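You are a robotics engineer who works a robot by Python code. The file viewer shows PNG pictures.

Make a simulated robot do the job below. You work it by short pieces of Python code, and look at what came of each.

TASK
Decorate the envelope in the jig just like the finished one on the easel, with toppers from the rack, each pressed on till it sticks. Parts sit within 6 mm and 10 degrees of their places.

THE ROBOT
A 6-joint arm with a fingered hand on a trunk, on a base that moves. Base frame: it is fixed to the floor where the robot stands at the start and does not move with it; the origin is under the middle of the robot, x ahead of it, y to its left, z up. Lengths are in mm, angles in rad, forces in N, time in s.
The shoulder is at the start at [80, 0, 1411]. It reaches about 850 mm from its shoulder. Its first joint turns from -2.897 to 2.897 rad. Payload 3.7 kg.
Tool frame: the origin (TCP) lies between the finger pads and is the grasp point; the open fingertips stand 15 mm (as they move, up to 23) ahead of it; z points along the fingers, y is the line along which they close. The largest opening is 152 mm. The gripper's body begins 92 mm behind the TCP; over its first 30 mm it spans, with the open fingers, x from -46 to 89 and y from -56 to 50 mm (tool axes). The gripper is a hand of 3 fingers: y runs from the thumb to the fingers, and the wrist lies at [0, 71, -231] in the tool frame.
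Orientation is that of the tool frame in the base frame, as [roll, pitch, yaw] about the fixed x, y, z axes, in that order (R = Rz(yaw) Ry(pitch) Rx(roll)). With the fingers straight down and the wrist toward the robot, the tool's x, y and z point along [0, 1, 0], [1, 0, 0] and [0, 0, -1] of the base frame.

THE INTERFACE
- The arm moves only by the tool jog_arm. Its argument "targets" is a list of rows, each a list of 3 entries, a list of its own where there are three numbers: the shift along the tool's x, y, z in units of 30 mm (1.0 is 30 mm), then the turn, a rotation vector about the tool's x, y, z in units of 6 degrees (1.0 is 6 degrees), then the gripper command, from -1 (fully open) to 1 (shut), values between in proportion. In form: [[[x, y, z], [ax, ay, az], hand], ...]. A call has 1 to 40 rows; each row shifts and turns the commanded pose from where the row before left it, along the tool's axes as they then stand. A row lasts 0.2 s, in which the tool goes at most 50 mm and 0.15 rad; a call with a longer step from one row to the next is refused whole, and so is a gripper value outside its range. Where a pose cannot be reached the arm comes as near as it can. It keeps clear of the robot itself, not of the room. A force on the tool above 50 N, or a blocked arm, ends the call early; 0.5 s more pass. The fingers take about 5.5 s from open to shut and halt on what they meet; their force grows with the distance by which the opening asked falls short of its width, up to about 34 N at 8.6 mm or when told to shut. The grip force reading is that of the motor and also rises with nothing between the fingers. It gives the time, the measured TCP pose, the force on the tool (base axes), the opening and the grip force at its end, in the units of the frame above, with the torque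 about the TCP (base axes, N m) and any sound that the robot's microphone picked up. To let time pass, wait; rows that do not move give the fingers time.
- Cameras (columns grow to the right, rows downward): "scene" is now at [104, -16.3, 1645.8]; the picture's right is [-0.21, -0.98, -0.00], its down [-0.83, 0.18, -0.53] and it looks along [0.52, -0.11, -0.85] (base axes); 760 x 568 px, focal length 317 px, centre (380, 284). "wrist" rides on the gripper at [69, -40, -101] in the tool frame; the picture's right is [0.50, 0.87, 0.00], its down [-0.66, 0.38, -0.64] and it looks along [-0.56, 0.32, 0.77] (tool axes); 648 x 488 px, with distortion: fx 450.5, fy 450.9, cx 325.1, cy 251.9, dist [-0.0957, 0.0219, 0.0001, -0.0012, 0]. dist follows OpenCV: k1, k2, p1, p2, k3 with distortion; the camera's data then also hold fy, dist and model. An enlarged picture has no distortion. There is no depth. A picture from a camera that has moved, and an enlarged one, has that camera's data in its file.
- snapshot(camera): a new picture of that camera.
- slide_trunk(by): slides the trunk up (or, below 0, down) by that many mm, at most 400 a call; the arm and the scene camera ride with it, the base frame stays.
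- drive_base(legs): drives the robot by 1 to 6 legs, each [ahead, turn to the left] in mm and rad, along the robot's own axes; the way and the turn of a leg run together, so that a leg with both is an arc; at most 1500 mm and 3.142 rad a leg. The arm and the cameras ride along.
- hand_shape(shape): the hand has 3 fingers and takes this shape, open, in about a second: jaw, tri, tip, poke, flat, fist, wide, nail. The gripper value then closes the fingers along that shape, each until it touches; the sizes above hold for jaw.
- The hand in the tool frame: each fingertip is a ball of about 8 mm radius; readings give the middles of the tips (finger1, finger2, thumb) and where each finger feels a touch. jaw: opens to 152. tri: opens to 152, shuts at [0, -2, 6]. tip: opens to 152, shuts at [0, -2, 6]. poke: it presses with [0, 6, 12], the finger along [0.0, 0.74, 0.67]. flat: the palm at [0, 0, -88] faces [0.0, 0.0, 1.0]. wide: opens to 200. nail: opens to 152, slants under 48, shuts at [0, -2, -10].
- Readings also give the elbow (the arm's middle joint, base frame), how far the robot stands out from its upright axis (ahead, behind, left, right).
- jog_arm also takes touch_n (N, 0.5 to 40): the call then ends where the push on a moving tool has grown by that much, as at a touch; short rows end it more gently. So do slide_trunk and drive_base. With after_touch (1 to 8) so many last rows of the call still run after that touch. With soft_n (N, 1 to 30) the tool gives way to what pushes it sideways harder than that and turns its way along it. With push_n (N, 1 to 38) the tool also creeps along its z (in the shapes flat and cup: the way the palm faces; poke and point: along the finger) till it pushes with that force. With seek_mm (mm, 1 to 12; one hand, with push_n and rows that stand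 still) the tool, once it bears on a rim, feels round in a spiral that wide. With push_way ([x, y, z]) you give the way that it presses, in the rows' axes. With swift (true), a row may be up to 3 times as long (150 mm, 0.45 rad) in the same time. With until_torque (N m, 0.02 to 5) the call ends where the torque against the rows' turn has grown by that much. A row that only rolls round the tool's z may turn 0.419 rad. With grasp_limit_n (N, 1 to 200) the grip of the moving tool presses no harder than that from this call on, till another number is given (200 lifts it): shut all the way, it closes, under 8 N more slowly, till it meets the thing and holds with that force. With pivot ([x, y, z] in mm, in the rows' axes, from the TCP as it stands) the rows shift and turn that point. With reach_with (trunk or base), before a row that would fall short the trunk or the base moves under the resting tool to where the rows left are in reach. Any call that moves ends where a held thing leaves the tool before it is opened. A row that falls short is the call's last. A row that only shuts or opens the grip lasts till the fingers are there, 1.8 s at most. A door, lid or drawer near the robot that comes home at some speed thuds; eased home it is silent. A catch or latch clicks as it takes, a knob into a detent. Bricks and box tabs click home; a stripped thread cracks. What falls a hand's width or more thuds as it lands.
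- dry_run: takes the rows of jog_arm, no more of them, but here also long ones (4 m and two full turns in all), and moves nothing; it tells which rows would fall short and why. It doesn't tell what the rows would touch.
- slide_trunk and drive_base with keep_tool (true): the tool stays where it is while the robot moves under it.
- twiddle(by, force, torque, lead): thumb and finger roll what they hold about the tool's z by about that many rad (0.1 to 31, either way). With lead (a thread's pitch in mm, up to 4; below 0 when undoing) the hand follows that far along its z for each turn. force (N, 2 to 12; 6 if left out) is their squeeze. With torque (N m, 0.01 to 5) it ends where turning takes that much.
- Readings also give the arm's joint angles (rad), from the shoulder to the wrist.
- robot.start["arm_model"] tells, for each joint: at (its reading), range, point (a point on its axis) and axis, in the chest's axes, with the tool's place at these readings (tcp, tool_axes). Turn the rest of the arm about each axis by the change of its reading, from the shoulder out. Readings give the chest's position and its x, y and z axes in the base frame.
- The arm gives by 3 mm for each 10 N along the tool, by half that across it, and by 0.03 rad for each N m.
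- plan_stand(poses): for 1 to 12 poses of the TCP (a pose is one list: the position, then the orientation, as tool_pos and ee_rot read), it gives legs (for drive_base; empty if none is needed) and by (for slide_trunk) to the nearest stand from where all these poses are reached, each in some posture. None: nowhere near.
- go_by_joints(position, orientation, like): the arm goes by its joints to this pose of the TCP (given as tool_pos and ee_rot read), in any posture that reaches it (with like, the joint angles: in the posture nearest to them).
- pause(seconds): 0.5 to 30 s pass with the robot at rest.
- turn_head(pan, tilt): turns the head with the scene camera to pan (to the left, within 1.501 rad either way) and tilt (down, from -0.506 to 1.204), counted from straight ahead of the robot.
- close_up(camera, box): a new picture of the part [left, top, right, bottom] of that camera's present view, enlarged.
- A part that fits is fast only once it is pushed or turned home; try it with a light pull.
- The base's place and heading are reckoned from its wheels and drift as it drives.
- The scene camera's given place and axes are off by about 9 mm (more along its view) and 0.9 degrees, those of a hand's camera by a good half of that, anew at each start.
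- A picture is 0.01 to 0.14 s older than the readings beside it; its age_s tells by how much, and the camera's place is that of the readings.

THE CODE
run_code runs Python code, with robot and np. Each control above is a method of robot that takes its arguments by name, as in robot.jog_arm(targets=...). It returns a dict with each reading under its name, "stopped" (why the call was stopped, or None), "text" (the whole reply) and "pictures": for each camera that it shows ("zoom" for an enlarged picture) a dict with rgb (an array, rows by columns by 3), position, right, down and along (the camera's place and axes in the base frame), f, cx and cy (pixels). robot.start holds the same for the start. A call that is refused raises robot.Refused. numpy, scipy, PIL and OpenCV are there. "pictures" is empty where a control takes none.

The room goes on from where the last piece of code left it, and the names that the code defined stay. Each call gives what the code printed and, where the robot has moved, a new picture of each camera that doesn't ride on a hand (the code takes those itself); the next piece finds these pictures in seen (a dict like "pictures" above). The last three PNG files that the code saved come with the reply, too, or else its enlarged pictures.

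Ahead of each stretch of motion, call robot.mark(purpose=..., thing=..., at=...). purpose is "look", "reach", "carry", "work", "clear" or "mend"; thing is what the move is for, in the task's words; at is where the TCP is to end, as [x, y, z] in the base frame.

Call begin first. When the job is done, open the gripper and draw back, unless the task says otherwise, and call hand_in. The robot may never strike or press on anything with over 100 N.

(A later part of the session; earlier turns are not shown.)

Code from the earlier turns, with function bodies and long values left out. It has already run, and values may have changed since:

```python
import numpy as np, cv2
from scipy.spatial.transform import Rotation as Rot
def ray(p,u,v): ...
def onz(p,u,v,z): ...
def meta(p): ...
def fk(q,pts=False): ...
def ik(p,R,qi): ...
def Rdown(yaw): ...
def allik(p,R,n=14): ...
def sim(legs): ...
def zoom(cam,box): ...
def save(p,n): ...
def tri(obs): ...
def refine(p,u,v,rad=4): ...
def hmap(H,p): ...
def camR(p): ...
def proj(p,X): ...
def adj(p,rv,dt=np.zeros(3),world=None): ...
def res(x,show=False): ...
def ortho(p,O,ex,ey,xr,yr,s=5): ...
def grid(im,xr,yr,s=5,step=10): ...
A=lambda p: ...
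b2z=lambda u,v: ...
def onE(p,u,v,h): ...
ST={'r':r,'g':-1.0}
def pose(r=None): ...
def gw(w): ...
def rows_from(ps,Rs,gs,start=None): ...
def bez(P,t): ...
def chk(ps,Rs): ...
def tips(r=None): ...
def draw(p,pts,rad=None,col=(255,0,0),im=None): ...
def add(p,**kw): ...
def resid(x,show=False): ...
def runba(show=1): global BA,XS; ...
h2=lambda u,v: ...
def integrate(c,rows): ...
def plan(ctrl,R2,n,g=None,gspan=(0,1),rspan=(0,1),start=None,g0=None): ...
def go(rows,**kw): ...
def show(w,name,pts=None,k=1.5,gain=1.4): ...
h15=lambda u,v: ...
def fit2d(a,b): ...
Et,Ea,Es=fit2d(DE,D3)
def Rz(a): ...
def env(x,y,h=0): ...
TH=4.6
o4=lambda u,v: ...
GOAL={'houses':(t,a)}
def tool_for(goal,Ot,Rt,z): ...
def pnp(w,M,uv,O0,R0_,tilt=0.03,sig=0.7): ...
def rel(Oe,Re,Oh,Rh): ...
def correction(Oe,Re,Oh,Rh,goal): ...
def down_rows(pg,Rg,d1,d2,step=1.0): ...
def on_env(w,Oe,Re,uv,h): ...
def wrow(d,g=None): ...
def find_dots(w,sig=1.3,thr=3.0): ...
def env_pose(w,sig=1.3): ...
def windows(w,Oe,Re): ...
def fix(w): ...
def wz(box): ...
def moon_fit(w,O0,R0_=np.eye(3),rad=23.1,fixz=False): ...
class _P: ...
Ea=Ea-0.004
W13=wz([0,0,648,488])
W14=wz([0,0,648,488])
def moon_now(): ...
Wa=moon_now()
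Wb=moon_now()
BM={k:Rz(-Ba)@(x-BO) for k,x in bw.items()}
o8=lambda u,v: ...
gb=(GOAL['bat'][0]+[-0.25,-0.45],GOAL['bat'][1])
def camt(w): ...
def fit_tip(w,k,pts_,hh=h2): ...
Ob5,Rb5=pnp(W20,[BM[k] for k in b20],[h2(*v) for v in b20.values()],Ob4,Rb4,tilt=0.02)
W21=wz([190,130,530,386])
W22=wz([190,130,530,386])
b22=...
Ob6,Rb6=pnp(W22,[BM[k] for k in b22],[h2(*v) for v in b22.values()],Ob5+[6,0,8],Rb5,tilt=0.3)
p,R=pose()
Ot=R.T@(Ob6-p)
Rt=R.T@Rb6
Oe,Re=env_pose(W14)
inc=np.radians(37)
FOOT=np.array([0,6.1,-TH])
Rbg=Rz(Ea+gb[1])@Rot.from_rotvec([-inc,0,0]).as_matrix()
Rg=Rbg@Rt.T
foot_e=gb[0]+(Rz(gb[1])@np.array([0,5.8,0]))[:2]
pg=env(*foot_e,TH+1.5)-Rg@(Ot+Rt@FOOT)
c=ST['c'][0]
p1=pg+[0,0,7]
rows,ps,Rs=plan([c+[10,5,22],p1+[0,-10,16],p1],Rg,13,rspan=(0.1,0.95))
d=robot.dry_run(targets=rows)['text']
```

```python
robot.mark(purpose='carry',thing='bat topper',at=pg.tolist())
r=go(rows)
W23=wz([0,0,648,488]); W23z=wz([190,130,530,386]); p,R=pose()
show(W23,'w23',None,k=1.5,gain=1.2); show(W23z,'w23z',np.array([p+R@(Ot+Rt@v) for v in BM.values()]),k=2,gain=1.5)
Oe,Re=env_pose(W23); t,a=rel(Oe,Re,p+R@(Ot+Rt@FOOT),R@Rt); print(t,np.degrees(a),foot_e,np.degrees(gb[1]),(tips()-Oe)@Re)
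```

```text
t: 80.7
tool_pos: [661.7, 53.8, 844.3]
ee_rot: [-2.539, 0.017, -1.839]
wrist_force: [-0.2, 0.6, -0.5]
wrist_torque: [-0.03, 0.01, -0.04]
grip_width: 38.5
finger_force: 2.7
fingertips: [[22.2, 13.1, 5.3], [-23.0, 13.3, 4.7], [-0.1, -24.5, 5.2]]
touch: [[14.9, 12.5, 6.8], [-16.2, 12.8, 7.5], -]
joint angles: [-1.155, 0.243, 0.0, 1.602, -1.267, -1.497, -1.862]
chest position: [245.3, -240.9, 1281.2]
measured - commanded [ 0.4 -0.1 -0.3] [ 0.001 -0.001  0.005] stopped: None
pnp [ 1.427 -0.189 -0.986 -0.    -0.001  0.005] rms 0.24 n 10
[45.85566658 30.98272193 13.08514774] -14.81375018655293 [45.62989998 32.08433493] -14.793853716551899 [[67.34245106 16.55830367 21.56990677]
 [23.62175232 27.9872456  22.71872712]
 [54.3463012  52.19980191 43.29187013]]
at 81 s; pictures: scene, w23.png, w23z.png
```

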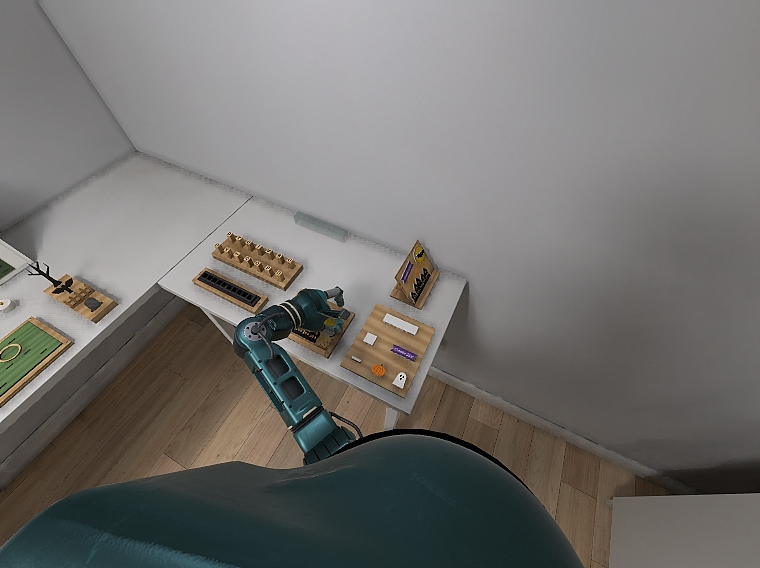

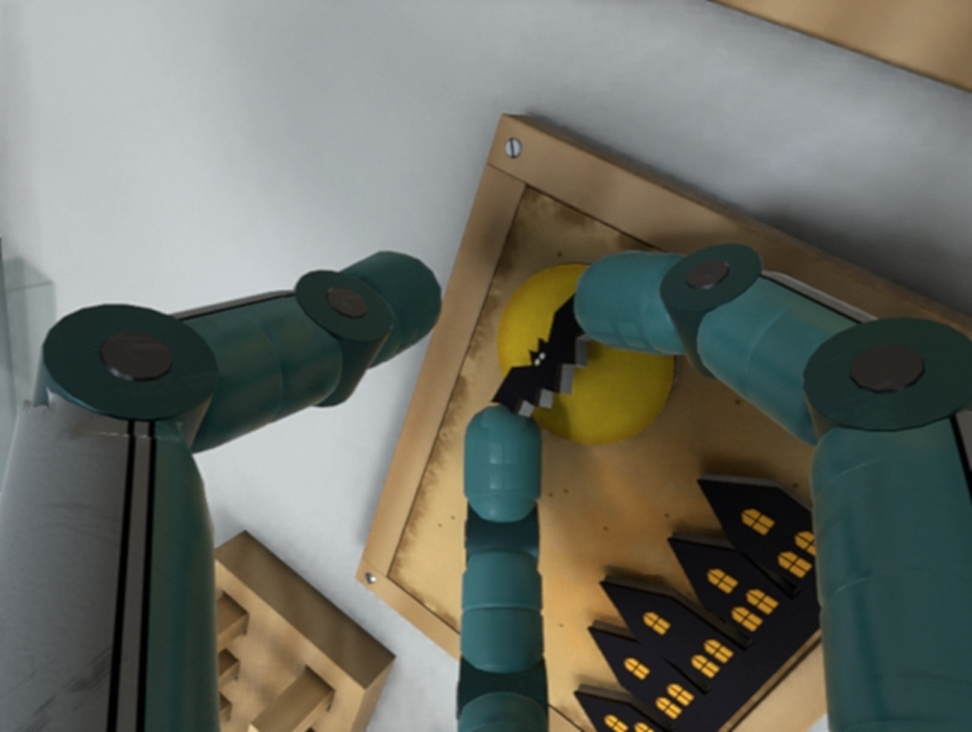

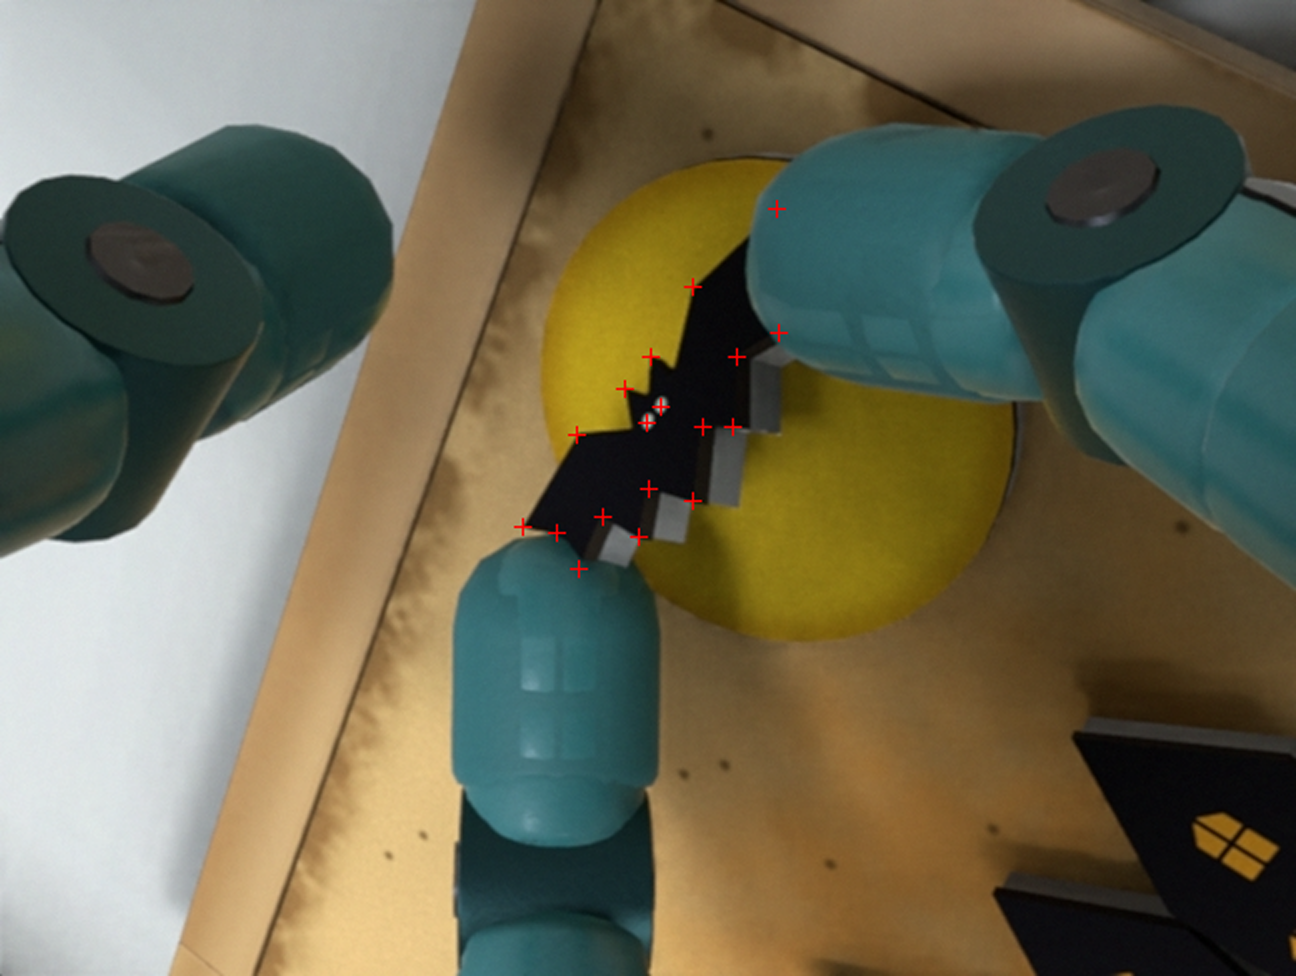

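```python
rows,ps,Rs=plan([ST['c'][0]+[0.8,0.2,-7.6]],ST['c'][1],5)
r=go(rows)
robot.mark(purpose='clear',thing='bat topper',at=pose()[0].tolist())
r=go([wrow([0.3,0,0.1],gw(41)),wrow([0.5,0,0.5],gw(45)),wrow([0.3,0,0.7],gw(48)),wrow([0,0,0.3],gw(48))])
W24=wz([0,0,648,488]); W24z=wz([190,130,530,386]); p,R=pose()
Oe,Re=env_pose(W24)
def bat_goal_pts(Oe,Re,g=None):
    g=g or GOAL['bat']; return np.array([Oe+Re@(np.r_[g[0]*Es,2*TH]+Rz(g[1])@v) for v in BM.values()])
show(W24z,'w24z',bat_goal_pts(Oe,Re),k=2,gain=1.5)
```

```text
t: 82.0
tool_pos: [661.7, 53.1, 837.7]
ee_rot: [-2.539, 0.013, -1.841]
wrist_force: [0.5, -0.4, 1.3]
wrist_torque: [-0.02, -0.02, 0.0]
grip_width: 38.5
finger_force: 2.9
fingertips: [[20.5, 12.2, 5.1], [-23.0, 13.3, 4.7], [-0.1, -24.5, 5.2]]
touch: [[15.2, 12.7, 9.7], [-16.1, 13.5, 8.0], -]
joint angles: [-1.154, 0.237, 0.0, 1.58, -1.269, -1.489, -1.838]
chest position: [245.1, -241.1, 1281.3]
measured - commanded [-0.4 -1.   0.7] [-0.003 -0.     0.003] stopped: None
t: 83.5
tool_pos: [662.6, 52.3, 839.7]
ee_rot: [-2.539, 0.017, -1.84]
wrist_force: [-0.2, -0.7, 3.5]
wrist_torque: [0.08, 0.0, 0.02]
grip_width: 49.0
finger_force: 0.0
fingertips: [[28.9, 16.6, 5.9], [-28.3, 15.6, 6.0], [0.8, -32.4, 6.6]]
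touch: [-, [-25.4, 20.6, 15.4], -]
joint angles: [-1.15, 0.237, 0.0, 1.588, -1.267, -1.487, -1.843]
chest position: [245.0, -241.2, 1281.2]
measured - commanded [-0.6 -1.8  1.1] [ 0.001 -0.001  0.004] stopped: None
pnp [ 0.848 -0.409 -0.209 -0.003 -0.002  0.002] rms 0.11 n 11
at 84 s; pictures: scene, w24z.png
```

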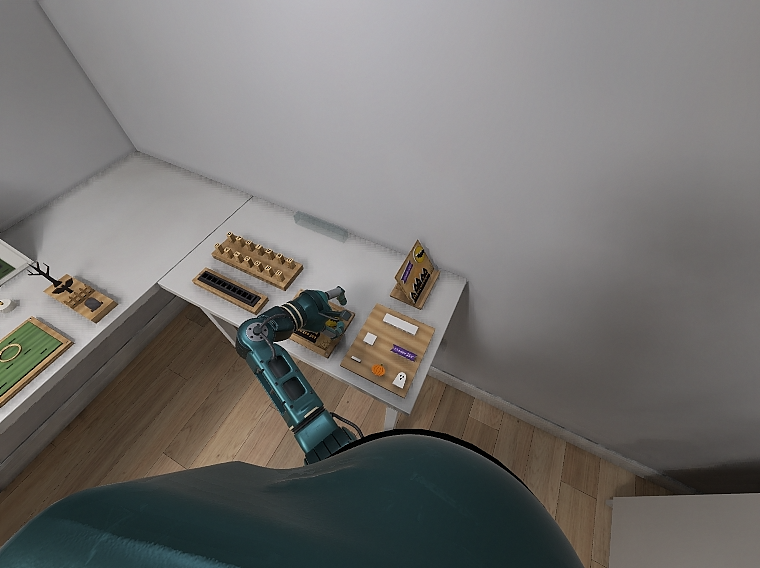

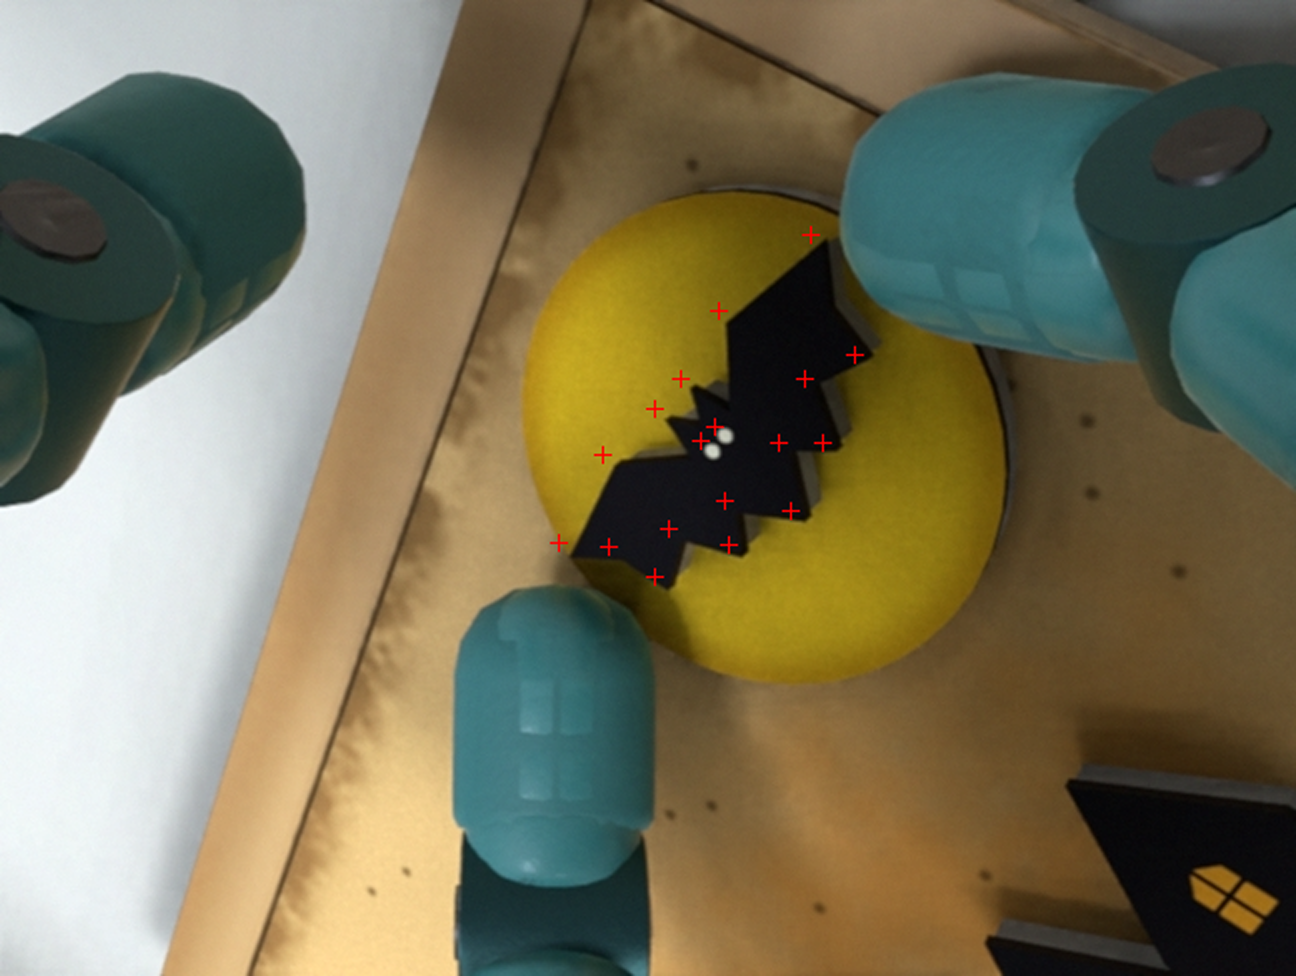

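```python
b24=dict(eL=(712,451),eR=(724,436),wL=(569,557),wR=(828,239),b1=(668,591),b2=(742,557),tail=(805,520),b3=(837,450),b4=(872,356),pR=(727,323),pL=(616,466),earL=(666,420),earR=(692,387))
t,a,s_=fit2d([BM[k] for k in b24],[on_env(W24z,Oe,Re,h2(*v),2*TH) for v in b24.values()]); print(t,np.degrees(a),s_,GOAL['bat']); batnow=(t,a)
Rg=Rz(Ea+a+np.pi/2)@Rot.from_rotvec([0,-np.radians(3),0]).as_matrix()@Rdown(-np.pi/2)
cp=Oe+Re@(np.r_[t,2*TH]+Rz(a)@np.array([0,1.2,0])); pp=cp-Rg@np.array([0,8.5,15.6]); print(pp)
ST['c']=(ST['c'][0]+[0,-0.5,0],Rz(0.004)@ST['c'][1]); c=ST['c'][0]
robot.mark(purpose='work',thing='bat topper',at=pp.tolist())
rows,ps,Rs=plan([c+[0,0,24],pp+[0,0,14],pp+[0,0,2]],Rg,12,g=gw(13),gspan=(0.2,0.75),rspan=(0.08,0.9))
print([ (p_+R_@np.array([0,12,6.]))[2].round(0)-9.3 for p_,R_ in zip(ps,Rs)])
r=go(rows)
W25=wz([0,0,648,488]); W25z=wz([190,110,490,336]); Oe,Re=env_pose(W25)
print(((tips()-Oe)@Re-np.r_[t,2*TH])@Rz(a)); show(W25z,'w25z',bat_goal_pts(Oe,Re,(t/Es,a)),k=1.5,gain=1.5)
```

```text
[44.37277899 25.66293991] -13.827898662486003 1.0190938288972076 (array([44.39891613, 26.92660038]), np.float64(-0.2582014564122306))
[665.41949627  55.16686247 836.67113394]
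[np.float64(820.7), np.float64(824.7), np.float64(827.7), np.float64(830.7), np.float64(832.7), np.float64(833.7), np.float64(832.7), np.float64(830.7), np.float64(828.7), np.float64(826.7), np.float64(824.7), np.float64(822.7)]
t: 86.6
tool_pos: [664.1, 55.9, 838.0]
ee_rot: [-3.086, -0.002, -1.822]
wrist_force: [0.6, 0.5, 0.3]
wrist_torque: [0.03, 0.0, 0.03]
grip_width: 12.1
finger_force: 0.1
fingertips: [[11.9, 7.5, 6.4], [-12.3, 6.6, 5.9], [-0.5, -15.3, 6.3]]
joint angles: [-0.894, 0.389, 0.0, 1.648, -0.672, -1.642, -2.194]
chest position: [245.3, -240.8, 1281.2]
measured - commanded [-1.3  0.7 -0.7] [-0.003 -0.003 -0.003] stopped: None
pnp [ 0.587 -0.017 -0.879  0.    -0.004  0.002] rms 0.12 n 6
[[ 11.74764463   0.6570305   11.30448926]
 [-12.44916519   1.65243868  11.77730729]
 [ -0.54080184  23.48385418  12.54553865]]
at 87 s; pictures: scene, w25z.png
```

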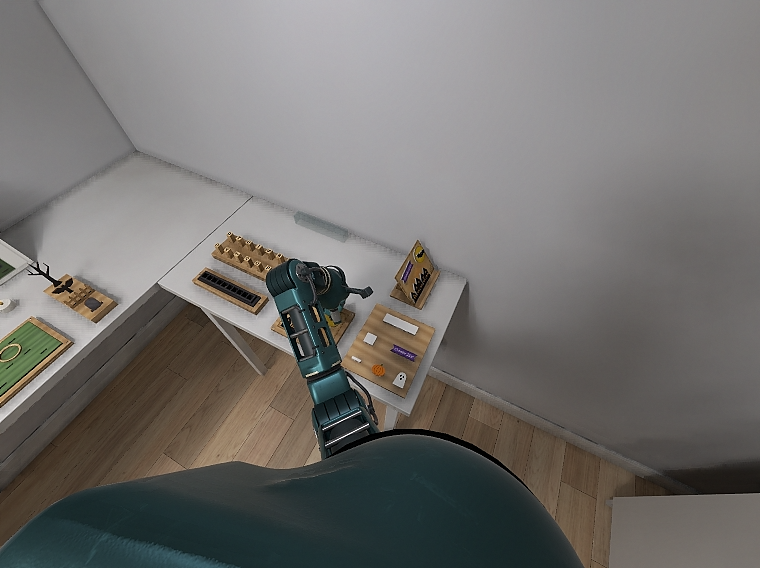

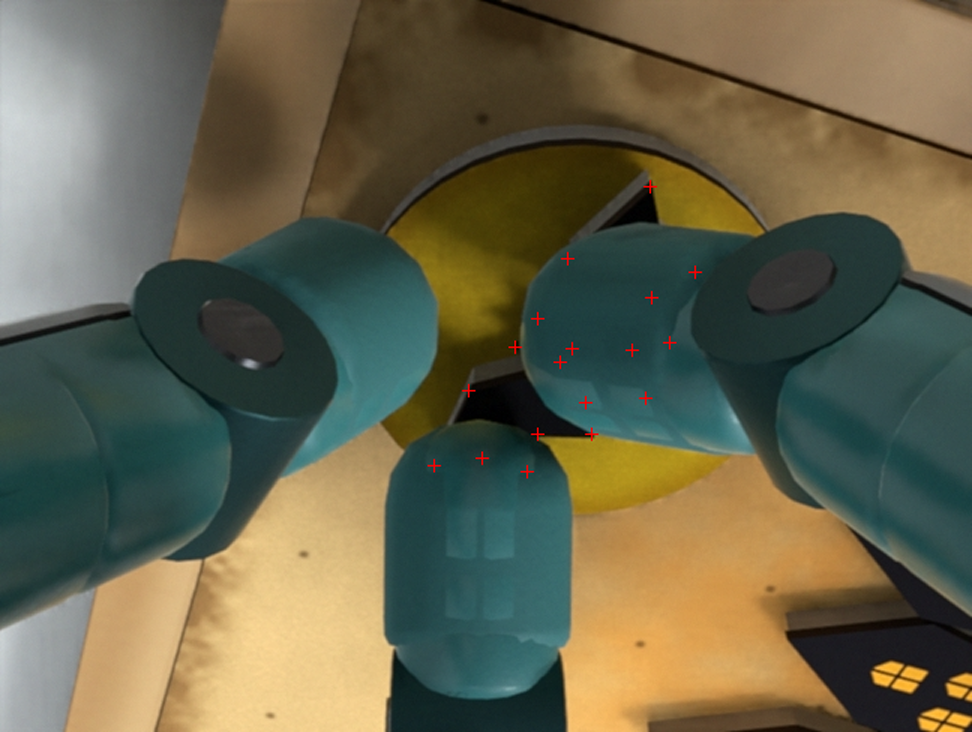

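```python
r=go([wrow([0.2,0,-1.0]),wrow([0.2,0,-0.9])])
cpre=ST['c']
r=go([wrow([0,0,0])]*16,push_n=18,push_way=(ST['c'][1].T@np.array([0,0,-1.])).tolist())
W26=wz([0,0,648,488]); W26z=wz([190,110,490,336]); Oe,Re=env_pose(W26)
print(((tips()-Oe)@Re-np.r_[t,2*TH])@Rz(a)); show(W26z,'w26z',bat_goal_pts(Oe,Re,(t/Es,a)),k=1.5,gain=1.5)
```

```text
t: 87.2
tool_pos: [665.9, 55.5, 836.9]
ee_rot: [-3.086, -0.001, -1.822]
wrist_force: [-0.5, 0.5, 1.9]
wrist_torque: [0.05, 0.04, -0.03]
grip_width: 12.0
finger_force: 0.0
fingertips: [[11.9, 7.5, 6.4], [-12.3, 6.6, 5.9], [-0.5, -15.3, 6.3]]
touch: [[8.5, 10.2, 16.0], [-9.7, 11.1, 15.8], -]
joint angles: [-0.892, 0.387, 0.0, 1.646, -0.67, -1.637, -2.192]
chest position: [245.0, -240.9, 1281.3]
measured - commanded [0.1 0.3 0.1] [-0.002 -0.003 -0.003] stopped: None
t: 90.6
tool_pos: [665.7, 56.6, 836.4]
ee_rot: [-3.089, 0.004, -1.821]
wrist_force: [-2.7, 0.0, 17.3]
mean force: [-2.08, -0.67, 16.74]
wrist_torque: [0.03, 0.23, -0.06]
grip_width: 13.2
finger_force: 0.1
fingertips: [[11.9, 7.5, 6.4], [-12.3, 6.6, 5.9], [-0.5, -15.3, 6.3]]
touch: [[8.6, 10.4, 14.9], [-9.1, 10.3, 15.0], -]
joint angles: [-0.887, 0.391, 0.0, 1.632, -0.663, -1.628, -2.189]
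chest position: [242.3, -244.2, 1281.4]
measured - commanded [-0.1  1.4 -0.4] [ 0.004 -0.001 -0.002] stopped: None
pnp [ 1.676  0.926 -0.715  0.003 -0.003 -0.001] rms 0.1 n 6
[[ 11.68410595   1.29204731   9.67317846]
 [-12.51428724   2.19766832  10.23675411]
 [ -0.68465031  24.07401754  10.94034105]]
at 91 s; pictures: scene, w26z.png
```

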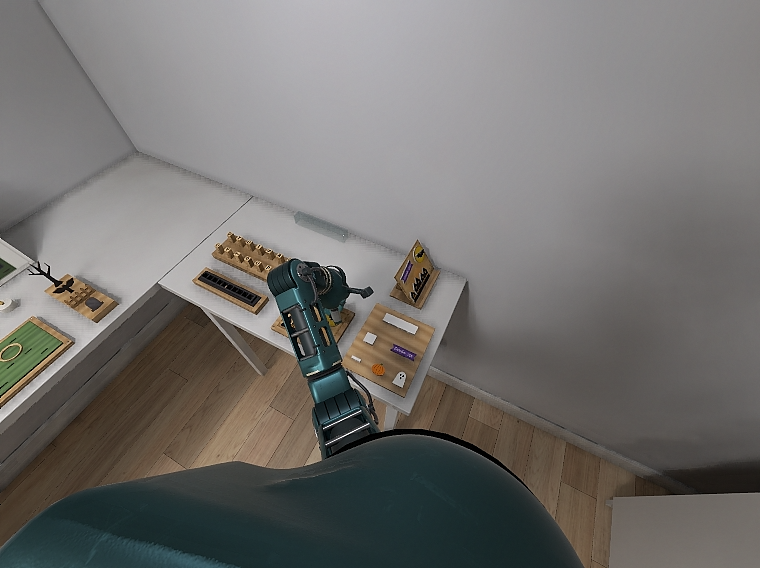

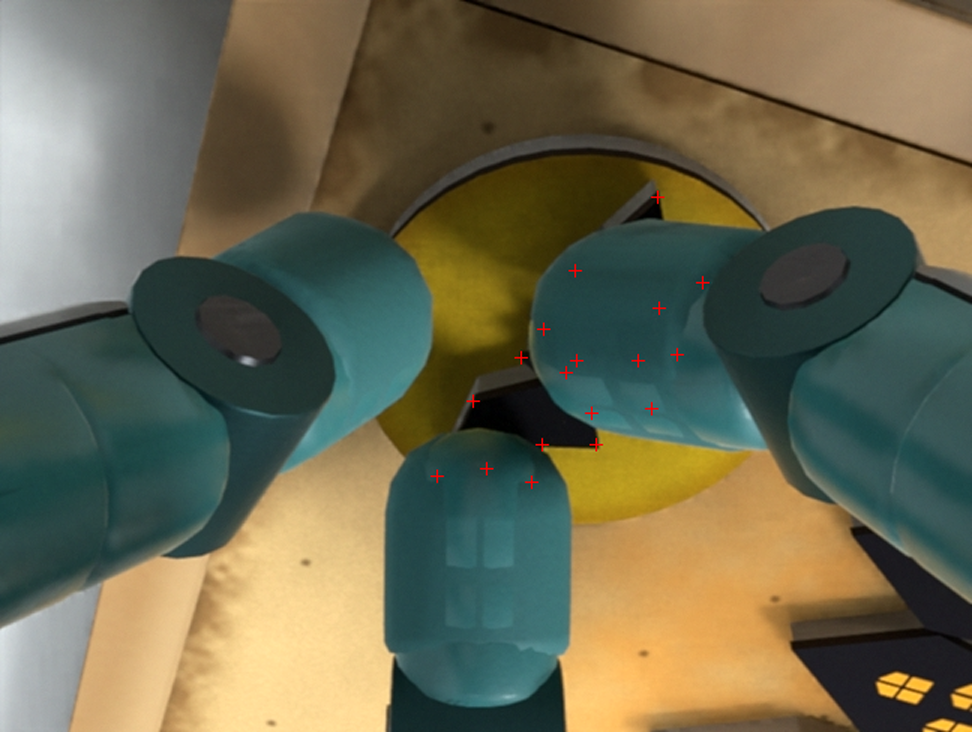

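```python
ST['c']=(cpre[0]-[0,0,8.5],cpre[1]); c=ST['c'][0]; uy=Re@Rz(a)@np.array([0,1.,0]); uy[2]=0
pg=cpre[0]+uy*15+[0,0,-1.5]
rows,ps,Rs=plan([c+[0,0,22],pg+[0,0,9],pg],ST['c'][1],8)
r=go(rows)
def bat_look(name=None):
    w=wz([0,0,648,488]); z_=wz([190,110,490,336]); Oe,Re=env_pose(w); T=((tips()-Oe)@Re-np.r_[t,2*TH])@Rz(a); print(T.round(1).tolist())
    if name: show(z_,name,bat_goal_pts(Oe,Re,(t/Es,a)),k=1.5,gain=1.5)
    return T
T=bat_look('wa')
dz=-(T[:2,2].min()-(10.2-TH+0.5)); dy=-(T[:2,1].mean()-12.0); print(dz,dy)
r=go([wrow([0,0,dz])]+[wrow(uy*dy/5)]*5+[wrow([0,0,0])]*4)
T=bat_look('wb')
```

```text
t: 92.5
tool_pos: [680.4, 49.7, 835.3]
ee_rot: [-3.092, -0.003, -1.82]
wrist_force: [0.2, 0.4, 0.4]
wrist_torque: [0.0, -0.04, 0.0]
grip_width: 12.3
finger_force: 0.0
fingertips: [[12.5, 7.8, 7.1], [-12.9, 7.7, 5.9], [-0.5, -15.3, 6.3]]
joint angles: [-0.857, 0.407, 0.0, 1.607, -0.654, -1.609, -2.208]
chest position: [243.7, -241.4, 1281.5]
measured - commanded [ 0.  -1.8  0. ] [-0.002  0.003 -0.001] stopped: None
pnp [ 2.097 -1.755 -0.457  0.001 -0.003  0.002] rms 0.12 n 6
[[13.1, 15.7, 7.6], [-12.3, 15.9, 8.6], [0.2, 38.8, 9.4]]
-1.4578269139068993 -3.805659925698958
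t: 94.6
tool_pos: [676.0, 51.9, 833.7]
ee_rot: [-3.092, -0.003, -1.82]
wrist_force: [-0.6, -0.6, -0.1]
mean force: [0.35, -0.13, 0.35]
wrist_torque: [-0.01, -0.03, 0.0]
grip_width: 12.3
finger_force: 0.0
fingertips: [[13.3, 6.4, 5.3], [-12.9, 7.7, 5.9], [-0.5, -15.3, 6.3]]
joint angles: [-0.866, 0.398, 0.0, 1.613, -0.658, -1.609, -2.197]
chest position: [243.7, -241.3, 1281.5]
measured - commanded [-0.7 -0.5 -0.1] [-0.002  0.003 -0.001] stopped: None
pnp [ 1.779 -0.404  0.572  0.001 -0.003 -0.001] rms 0.13 n 7
[[13.9, 13.0, 6.8], [-12.3, 11.8, 6.0], [0.1, 34.8, 6.8]]
at 95 s; pictures: scene, wa.png, wb.png
```

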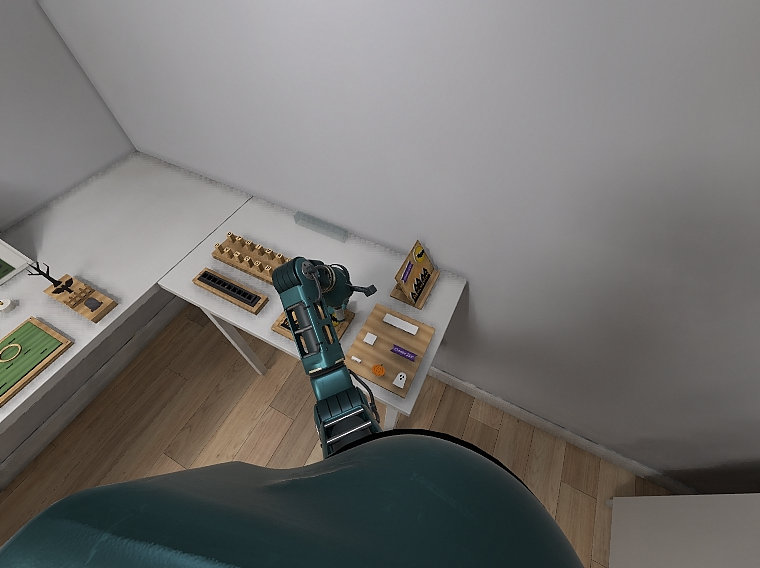

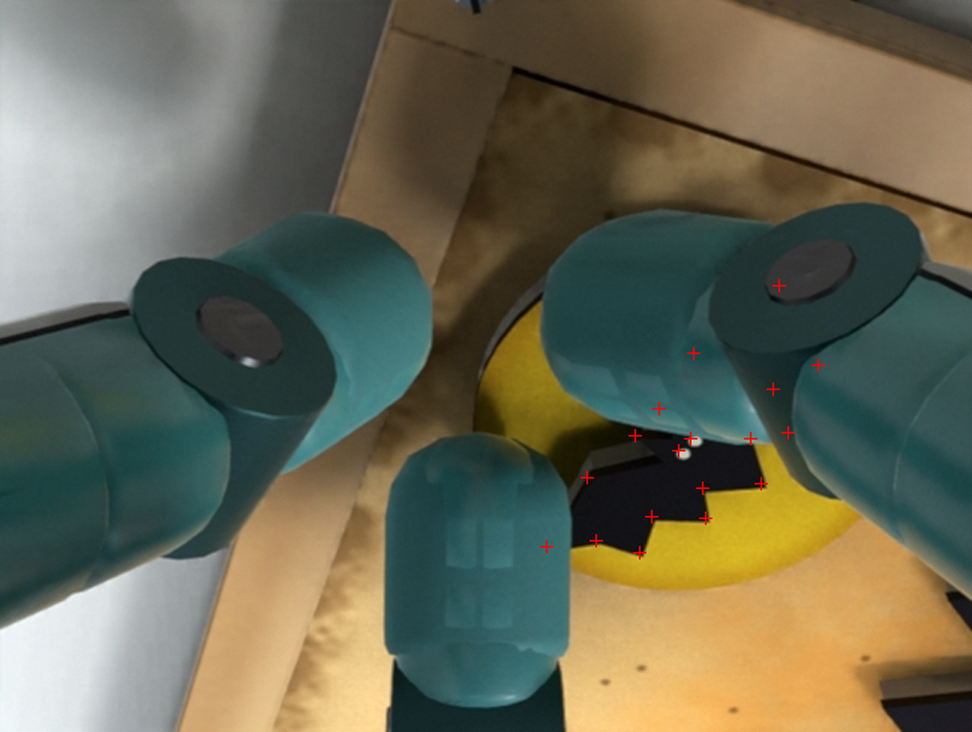

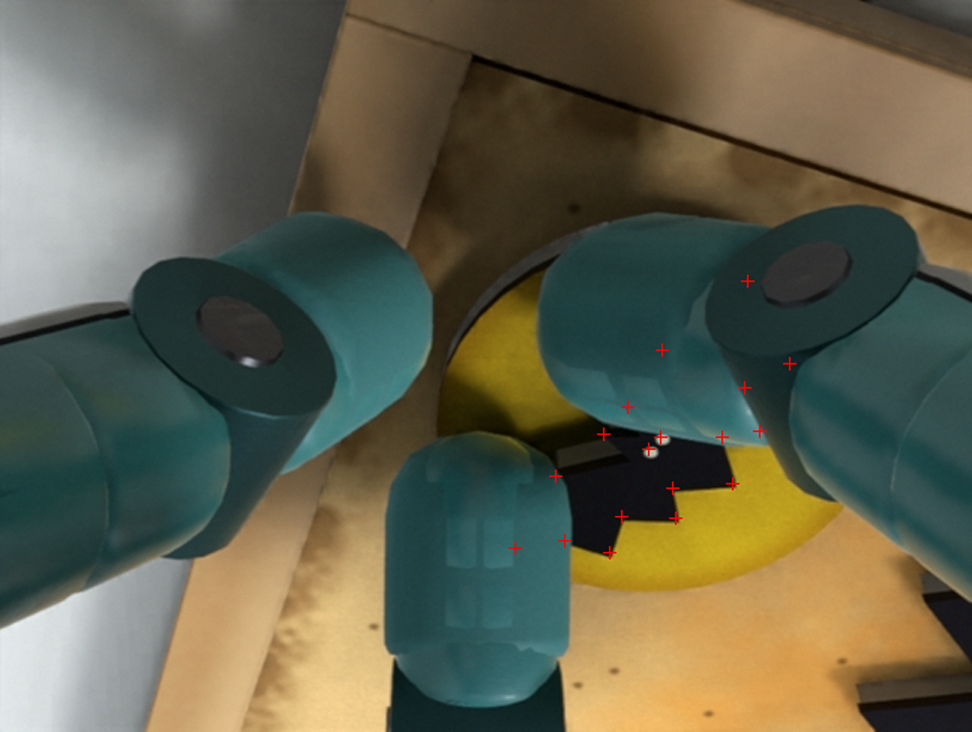

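```python
r=go([wrow(-uy*1.0+[0,0,-0.1])]*3+[wrow([0,0,0])]*4)
T=bat_look('wb')
```

```text
t: 96.1
tool_pos: [674.4, 54.1, 832.9]
ee_rot: [-3.092, -0.003, -1.82]
wrist_force: [-0.2, 0.3, 0.7]
mean force: [-0.13, 0.01, 0.05]
wrist_torque: [0.02, -0.03, 0.0]
grip_width: 12.3
finger_force: 0.1
fingertips: [[13.3, 6.4, 5.3], [-12.9, 7.7, 5.9], [-0.5, -15.3, 6.3]]
joint angles: [-0.873, 0.394, 0.0, 1.616, -0.66, -1.614, -2.194]
chest position: [243.7, -241.3, 1281.5]
measured - commanded [ 0.6  1.  -0.6] [-0.002  0.003 -0.001] stopped: None
pnp [ 1.667  0.801 -0.274  0.001 -0.004 -0.002] rms 0.12 n 7
[[13.3, 11.4, 6.8], [-12.9, 10.1, 6.0], [-0.5, 33.1, 6.7]]
at 96 s; pictures: scene, wb.png
```

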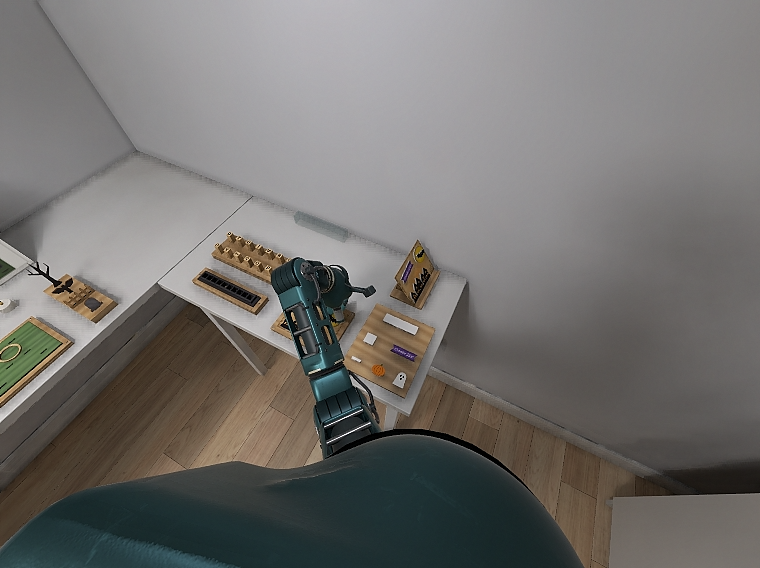

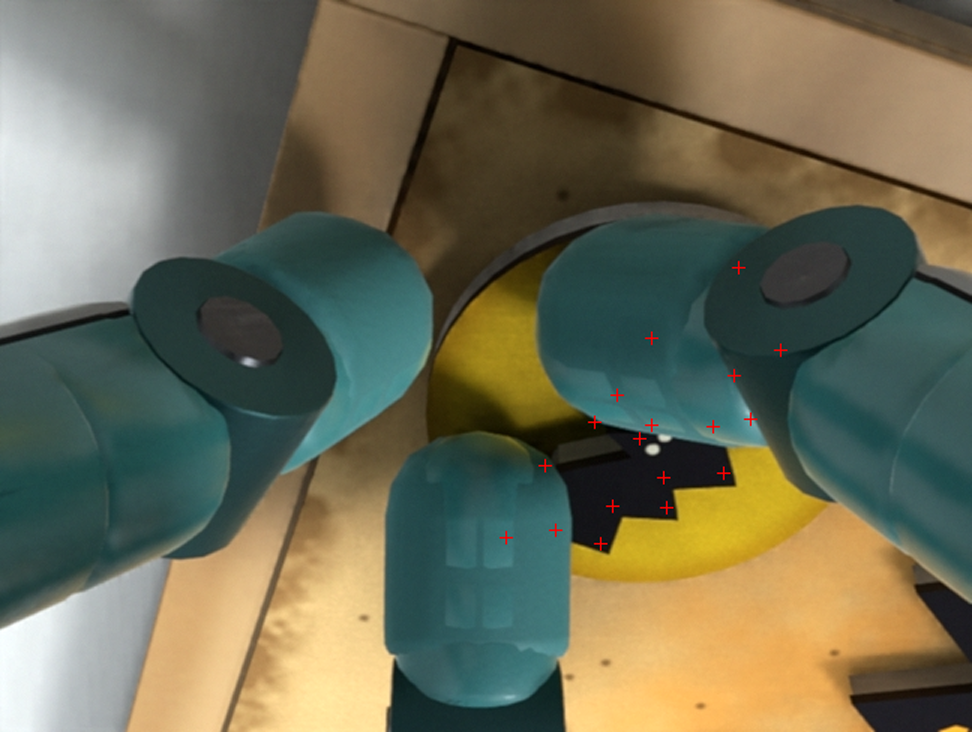

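```python
W27=wz([0,0,648,488]); W27z=wz([190,110,490,336]); Oe,Re=env_pose(W27)
b27=dict(eL=(652,449),b1=(609,554),b2=(677,520),tail=(736,486),nL=(673,490),mL=(622,517))
t2,a2,s_=fit2d([BM[k] for k in b27],[on_env(W27z,Oe,Re,h15(*v),2*TH) for v in b27.values()]); print(t2,np.degrees(a2),s_)
print('moon',Re.T@(moon_fit(W27z,Oe+Re@np.array([43.4,25.5,TH]),Re,fixz=True)-Oe))
Oe4,Re4=env_pose(W24); print('moon',Re4.T@(moon_fit(W24z,Oe4+Re4@np.array([43.4,25.5,TH]),Re4,fixz=True)-Oe4), Re4.T@(moon_fit(W24z,Oe4+Re4@np.array([43.4,25.5,TH]),Re4)-Oe4))
print(r['text'])
```

```text
pnp [ 1.645  0.892 -0.364  0.001 -0.004 -0.002] rms 0.12 n 7
[43.46032497 23.82821869] -15.457807078646416 1.0173337628336026
moon inliers 0.08
moon [43.5335637  36.4281659   4.60000279]
pnp [ 0.848 -0.409 -0.209 -0.003 -0.002  0.002] rms 0.11 n 11
moon inliers 0.5
moon inliers 0.99
moon [42.68619364 24.65879386  4.59998539] [114.53725317  17.37787339 135.57407202]
t: 96.1
tool_pos: [674.4, 54.1, 832.9]
ee_rot: [-3.092, -0.003, -1.82]
wrist_force: [-0.2, 0.3, 0.7]
mean force: [-0.13, 0.01, 0.05]
wrist_torque: [0.02, -0.03, 0.0]
grip_width: 12.3
finger_force: 0.1
shape: jaw
fingertips: [[13.3, 6.4, 5.3], [-12.9, 7.7, 5.9], [-0.5, -15.3, 6.3]]
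joint angles: [-0.873, 0.394, 0.0, 1.616, -0.66, -1.614, -2.194]
elbow: [430.3, -116.0, 979.1]
joints allow a turn about the tool's z of: [0.698, -0.698]
trunk travel left (down, up): [-642.0, 198.0]
robot x, y, heading: [246.5, -241.1, -0.001]
stands out: [487.0, 268.0, 375.0, 304.0]
chest position: [243.7, -241.3, 1281.5]
chest axes: [[1.0, -0.0066, 0.0], [0.0066, 1.0, -0.0001], [0.0, 0.0001, 1.0]]
head pan, tilt: [0.45, 0.949]
at 96 s; pictures: 162_zoom.png, 163_zoom.png
```

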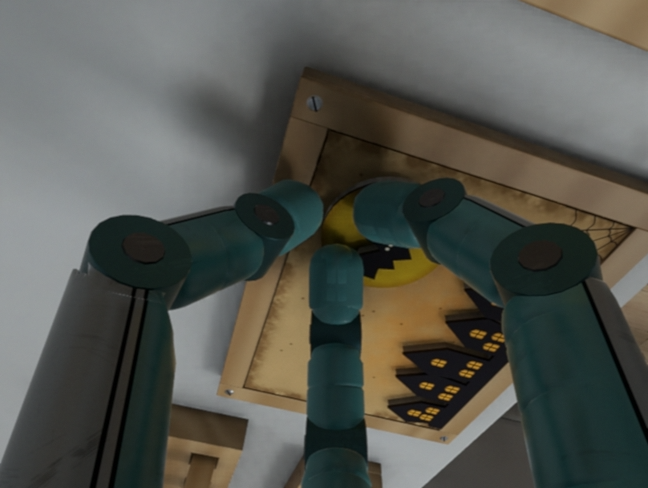

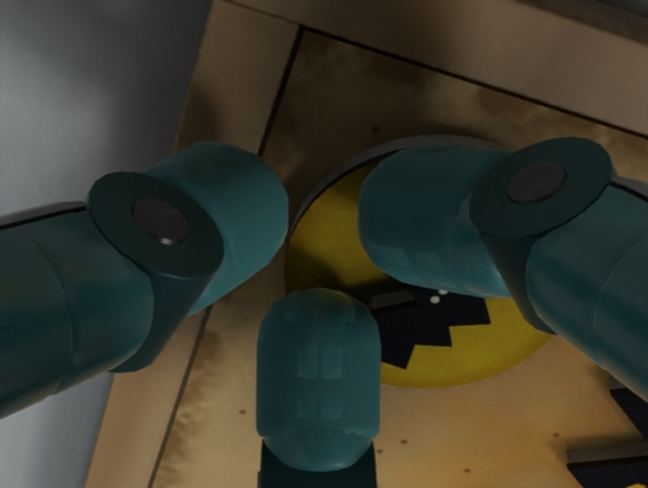

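```python
t,a=gb[0]*Es,gb[1]; uy=Re@Rz(a)@np.array([0,1.,0]); uy[2]=0
Rg=Rz(Ea+a+np.pi/2)@Rot.from_rotvec([0,-np.radians(17),0]).as_matrix()@Rdown(-np.pi/2)
MT=np.array([0,7.1,6.0])
def at_bat(y,h,Oe,Re): return Oe+Re@(np.r_[t,2*TH]+Rz(a)@np.array([0,y,h]))-Rg@MT
pg=at_bat(-18,7.0,Oe,Re); c=ST['c'][0]
robot.mark(purpose='mend',thing='bat topper',at=at_bat(-11,6,Oe,Re).tolist())
rows,ps,Rs=plan([c+uy*3+[0,0,18],pg+[0,0,16],pg],Rg,10,rspan=(0.1,0.9))
print([((Re.T@(p_+R_@MT-Oe)-np.r_[t,2*TH])@Rz(a)).round(1).tolist() for p_,R_ in zip(ps,Rs)])
r=go(rows); T=bat_look('wa')
```

```text
[[1.2, 9.8, 9.4], [1.1, 9.1, 13.0], [1.0, 6.7, 16.4], [0.8, 2.5, 18.8], [0.6, -3.1, 19.5], [0.4, -8.8, 18.6], [0.2, -13.5, 16.1], [0.0, -16.4, 12.8], [0.0, -17.7, 9.4], [-0.0, -18.0, 7.0]]
t: 98.4
tool_pos: [646.3, 62.0, 834.7]
ee_rot: [-2.845, 0.0, -1.836]
wrist_force: [-0.4, -0.5, 1.3]
wrist_torque: [0.01, 0.03, -0.02]
grip_width: 12.8
finger_force: 0.0
fingertips: [[13.3, 6.4, 5.3], [-12.6, 7.1, 5.8], [-0.5, -15.3, 6.3]]
touch: [[8.5, 10.4, 16.1], [-8.2, 11.3, 15.8], -]
joint angles: [-1.065, 0.302, 0.0, 1.665, -0.949, -1.592, -2.035]
chest position: [243.6, -241.5, 1281.6]
measured - commanded [ 0.5  0.1 -0.4] [ 0.     0.    -0.001] stopped: None
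pnp [ 1.168  0.441 -0.84   0.001 -0.001 -0.001] rms 0.07 n 4
[[12.6, -16.8, 7.9], [-13.3, -17.3, 7.2], [-1.2, 4.2, 13.3]]
at 98 s; pictures: scene, wa.png
```

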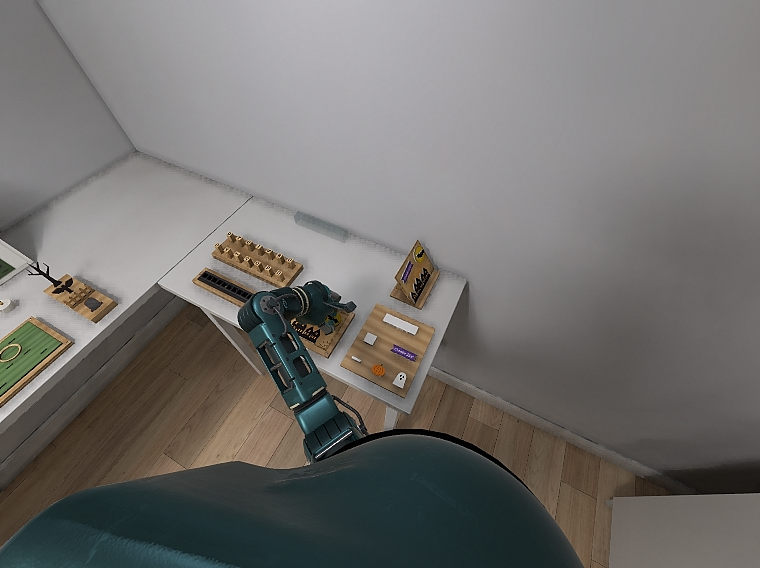

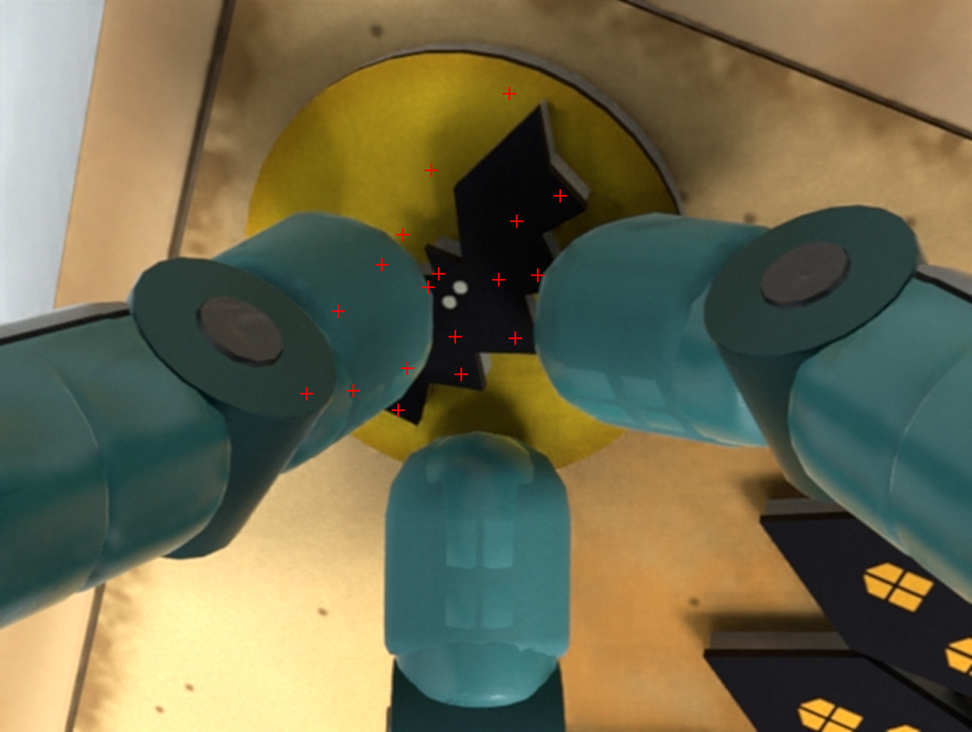

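```python
r=go([wrow(uy*0.4+[0,0,1.3])]+[wrow(uy*1.0)]*4)
W28=wz([0,0,648,488]); W28z=wz([190,110,490,336]); Oe,Re=env_pose(W28); print((((tips()-Oe)@Re-np.r_[t,2*TH])@Rz(a)).round(1))
show(W28z,'wb',bat_goal_pts(Oe,Re,(t/Es,a)),k=2,gain=1.5)
```

```text
t: 99.5
tool_pos: [649.7, 61.4, 836.0]
ee_rot: [-2.848, -0.003, -1.834]
wrist_force: [0.5, -0.7, -0.7]
wrist_torque: [-0.03, 0.01, -0.05]
grip_width: 12.5
finger_force: 0.1
fingertips: [[13.3, 6.4, 5.3], [-12.6, 7.1, 5.8], [-0.5, -15.3, 6.3]]
joint angles: [-1.054, 0.305, 0.0, 1.663, -0.946, -1.587, -2.044]
chest position: [243.7, -241.3, 1281.5]
measured - commanded [-0.3  0.6 -0.4] [-0.002  0.004  0.001] stopped: None
pnp [ 0.485  0.453  0.203 -0.    -0.001  0.001] rms 0.07 n 6
[[ 12.2 -12.8   8.2]
 [-13.7 -13.3   7.4]
 [ -1.6   8.3  13.4]]
at 100 s; pictures: scene, wb.png
```

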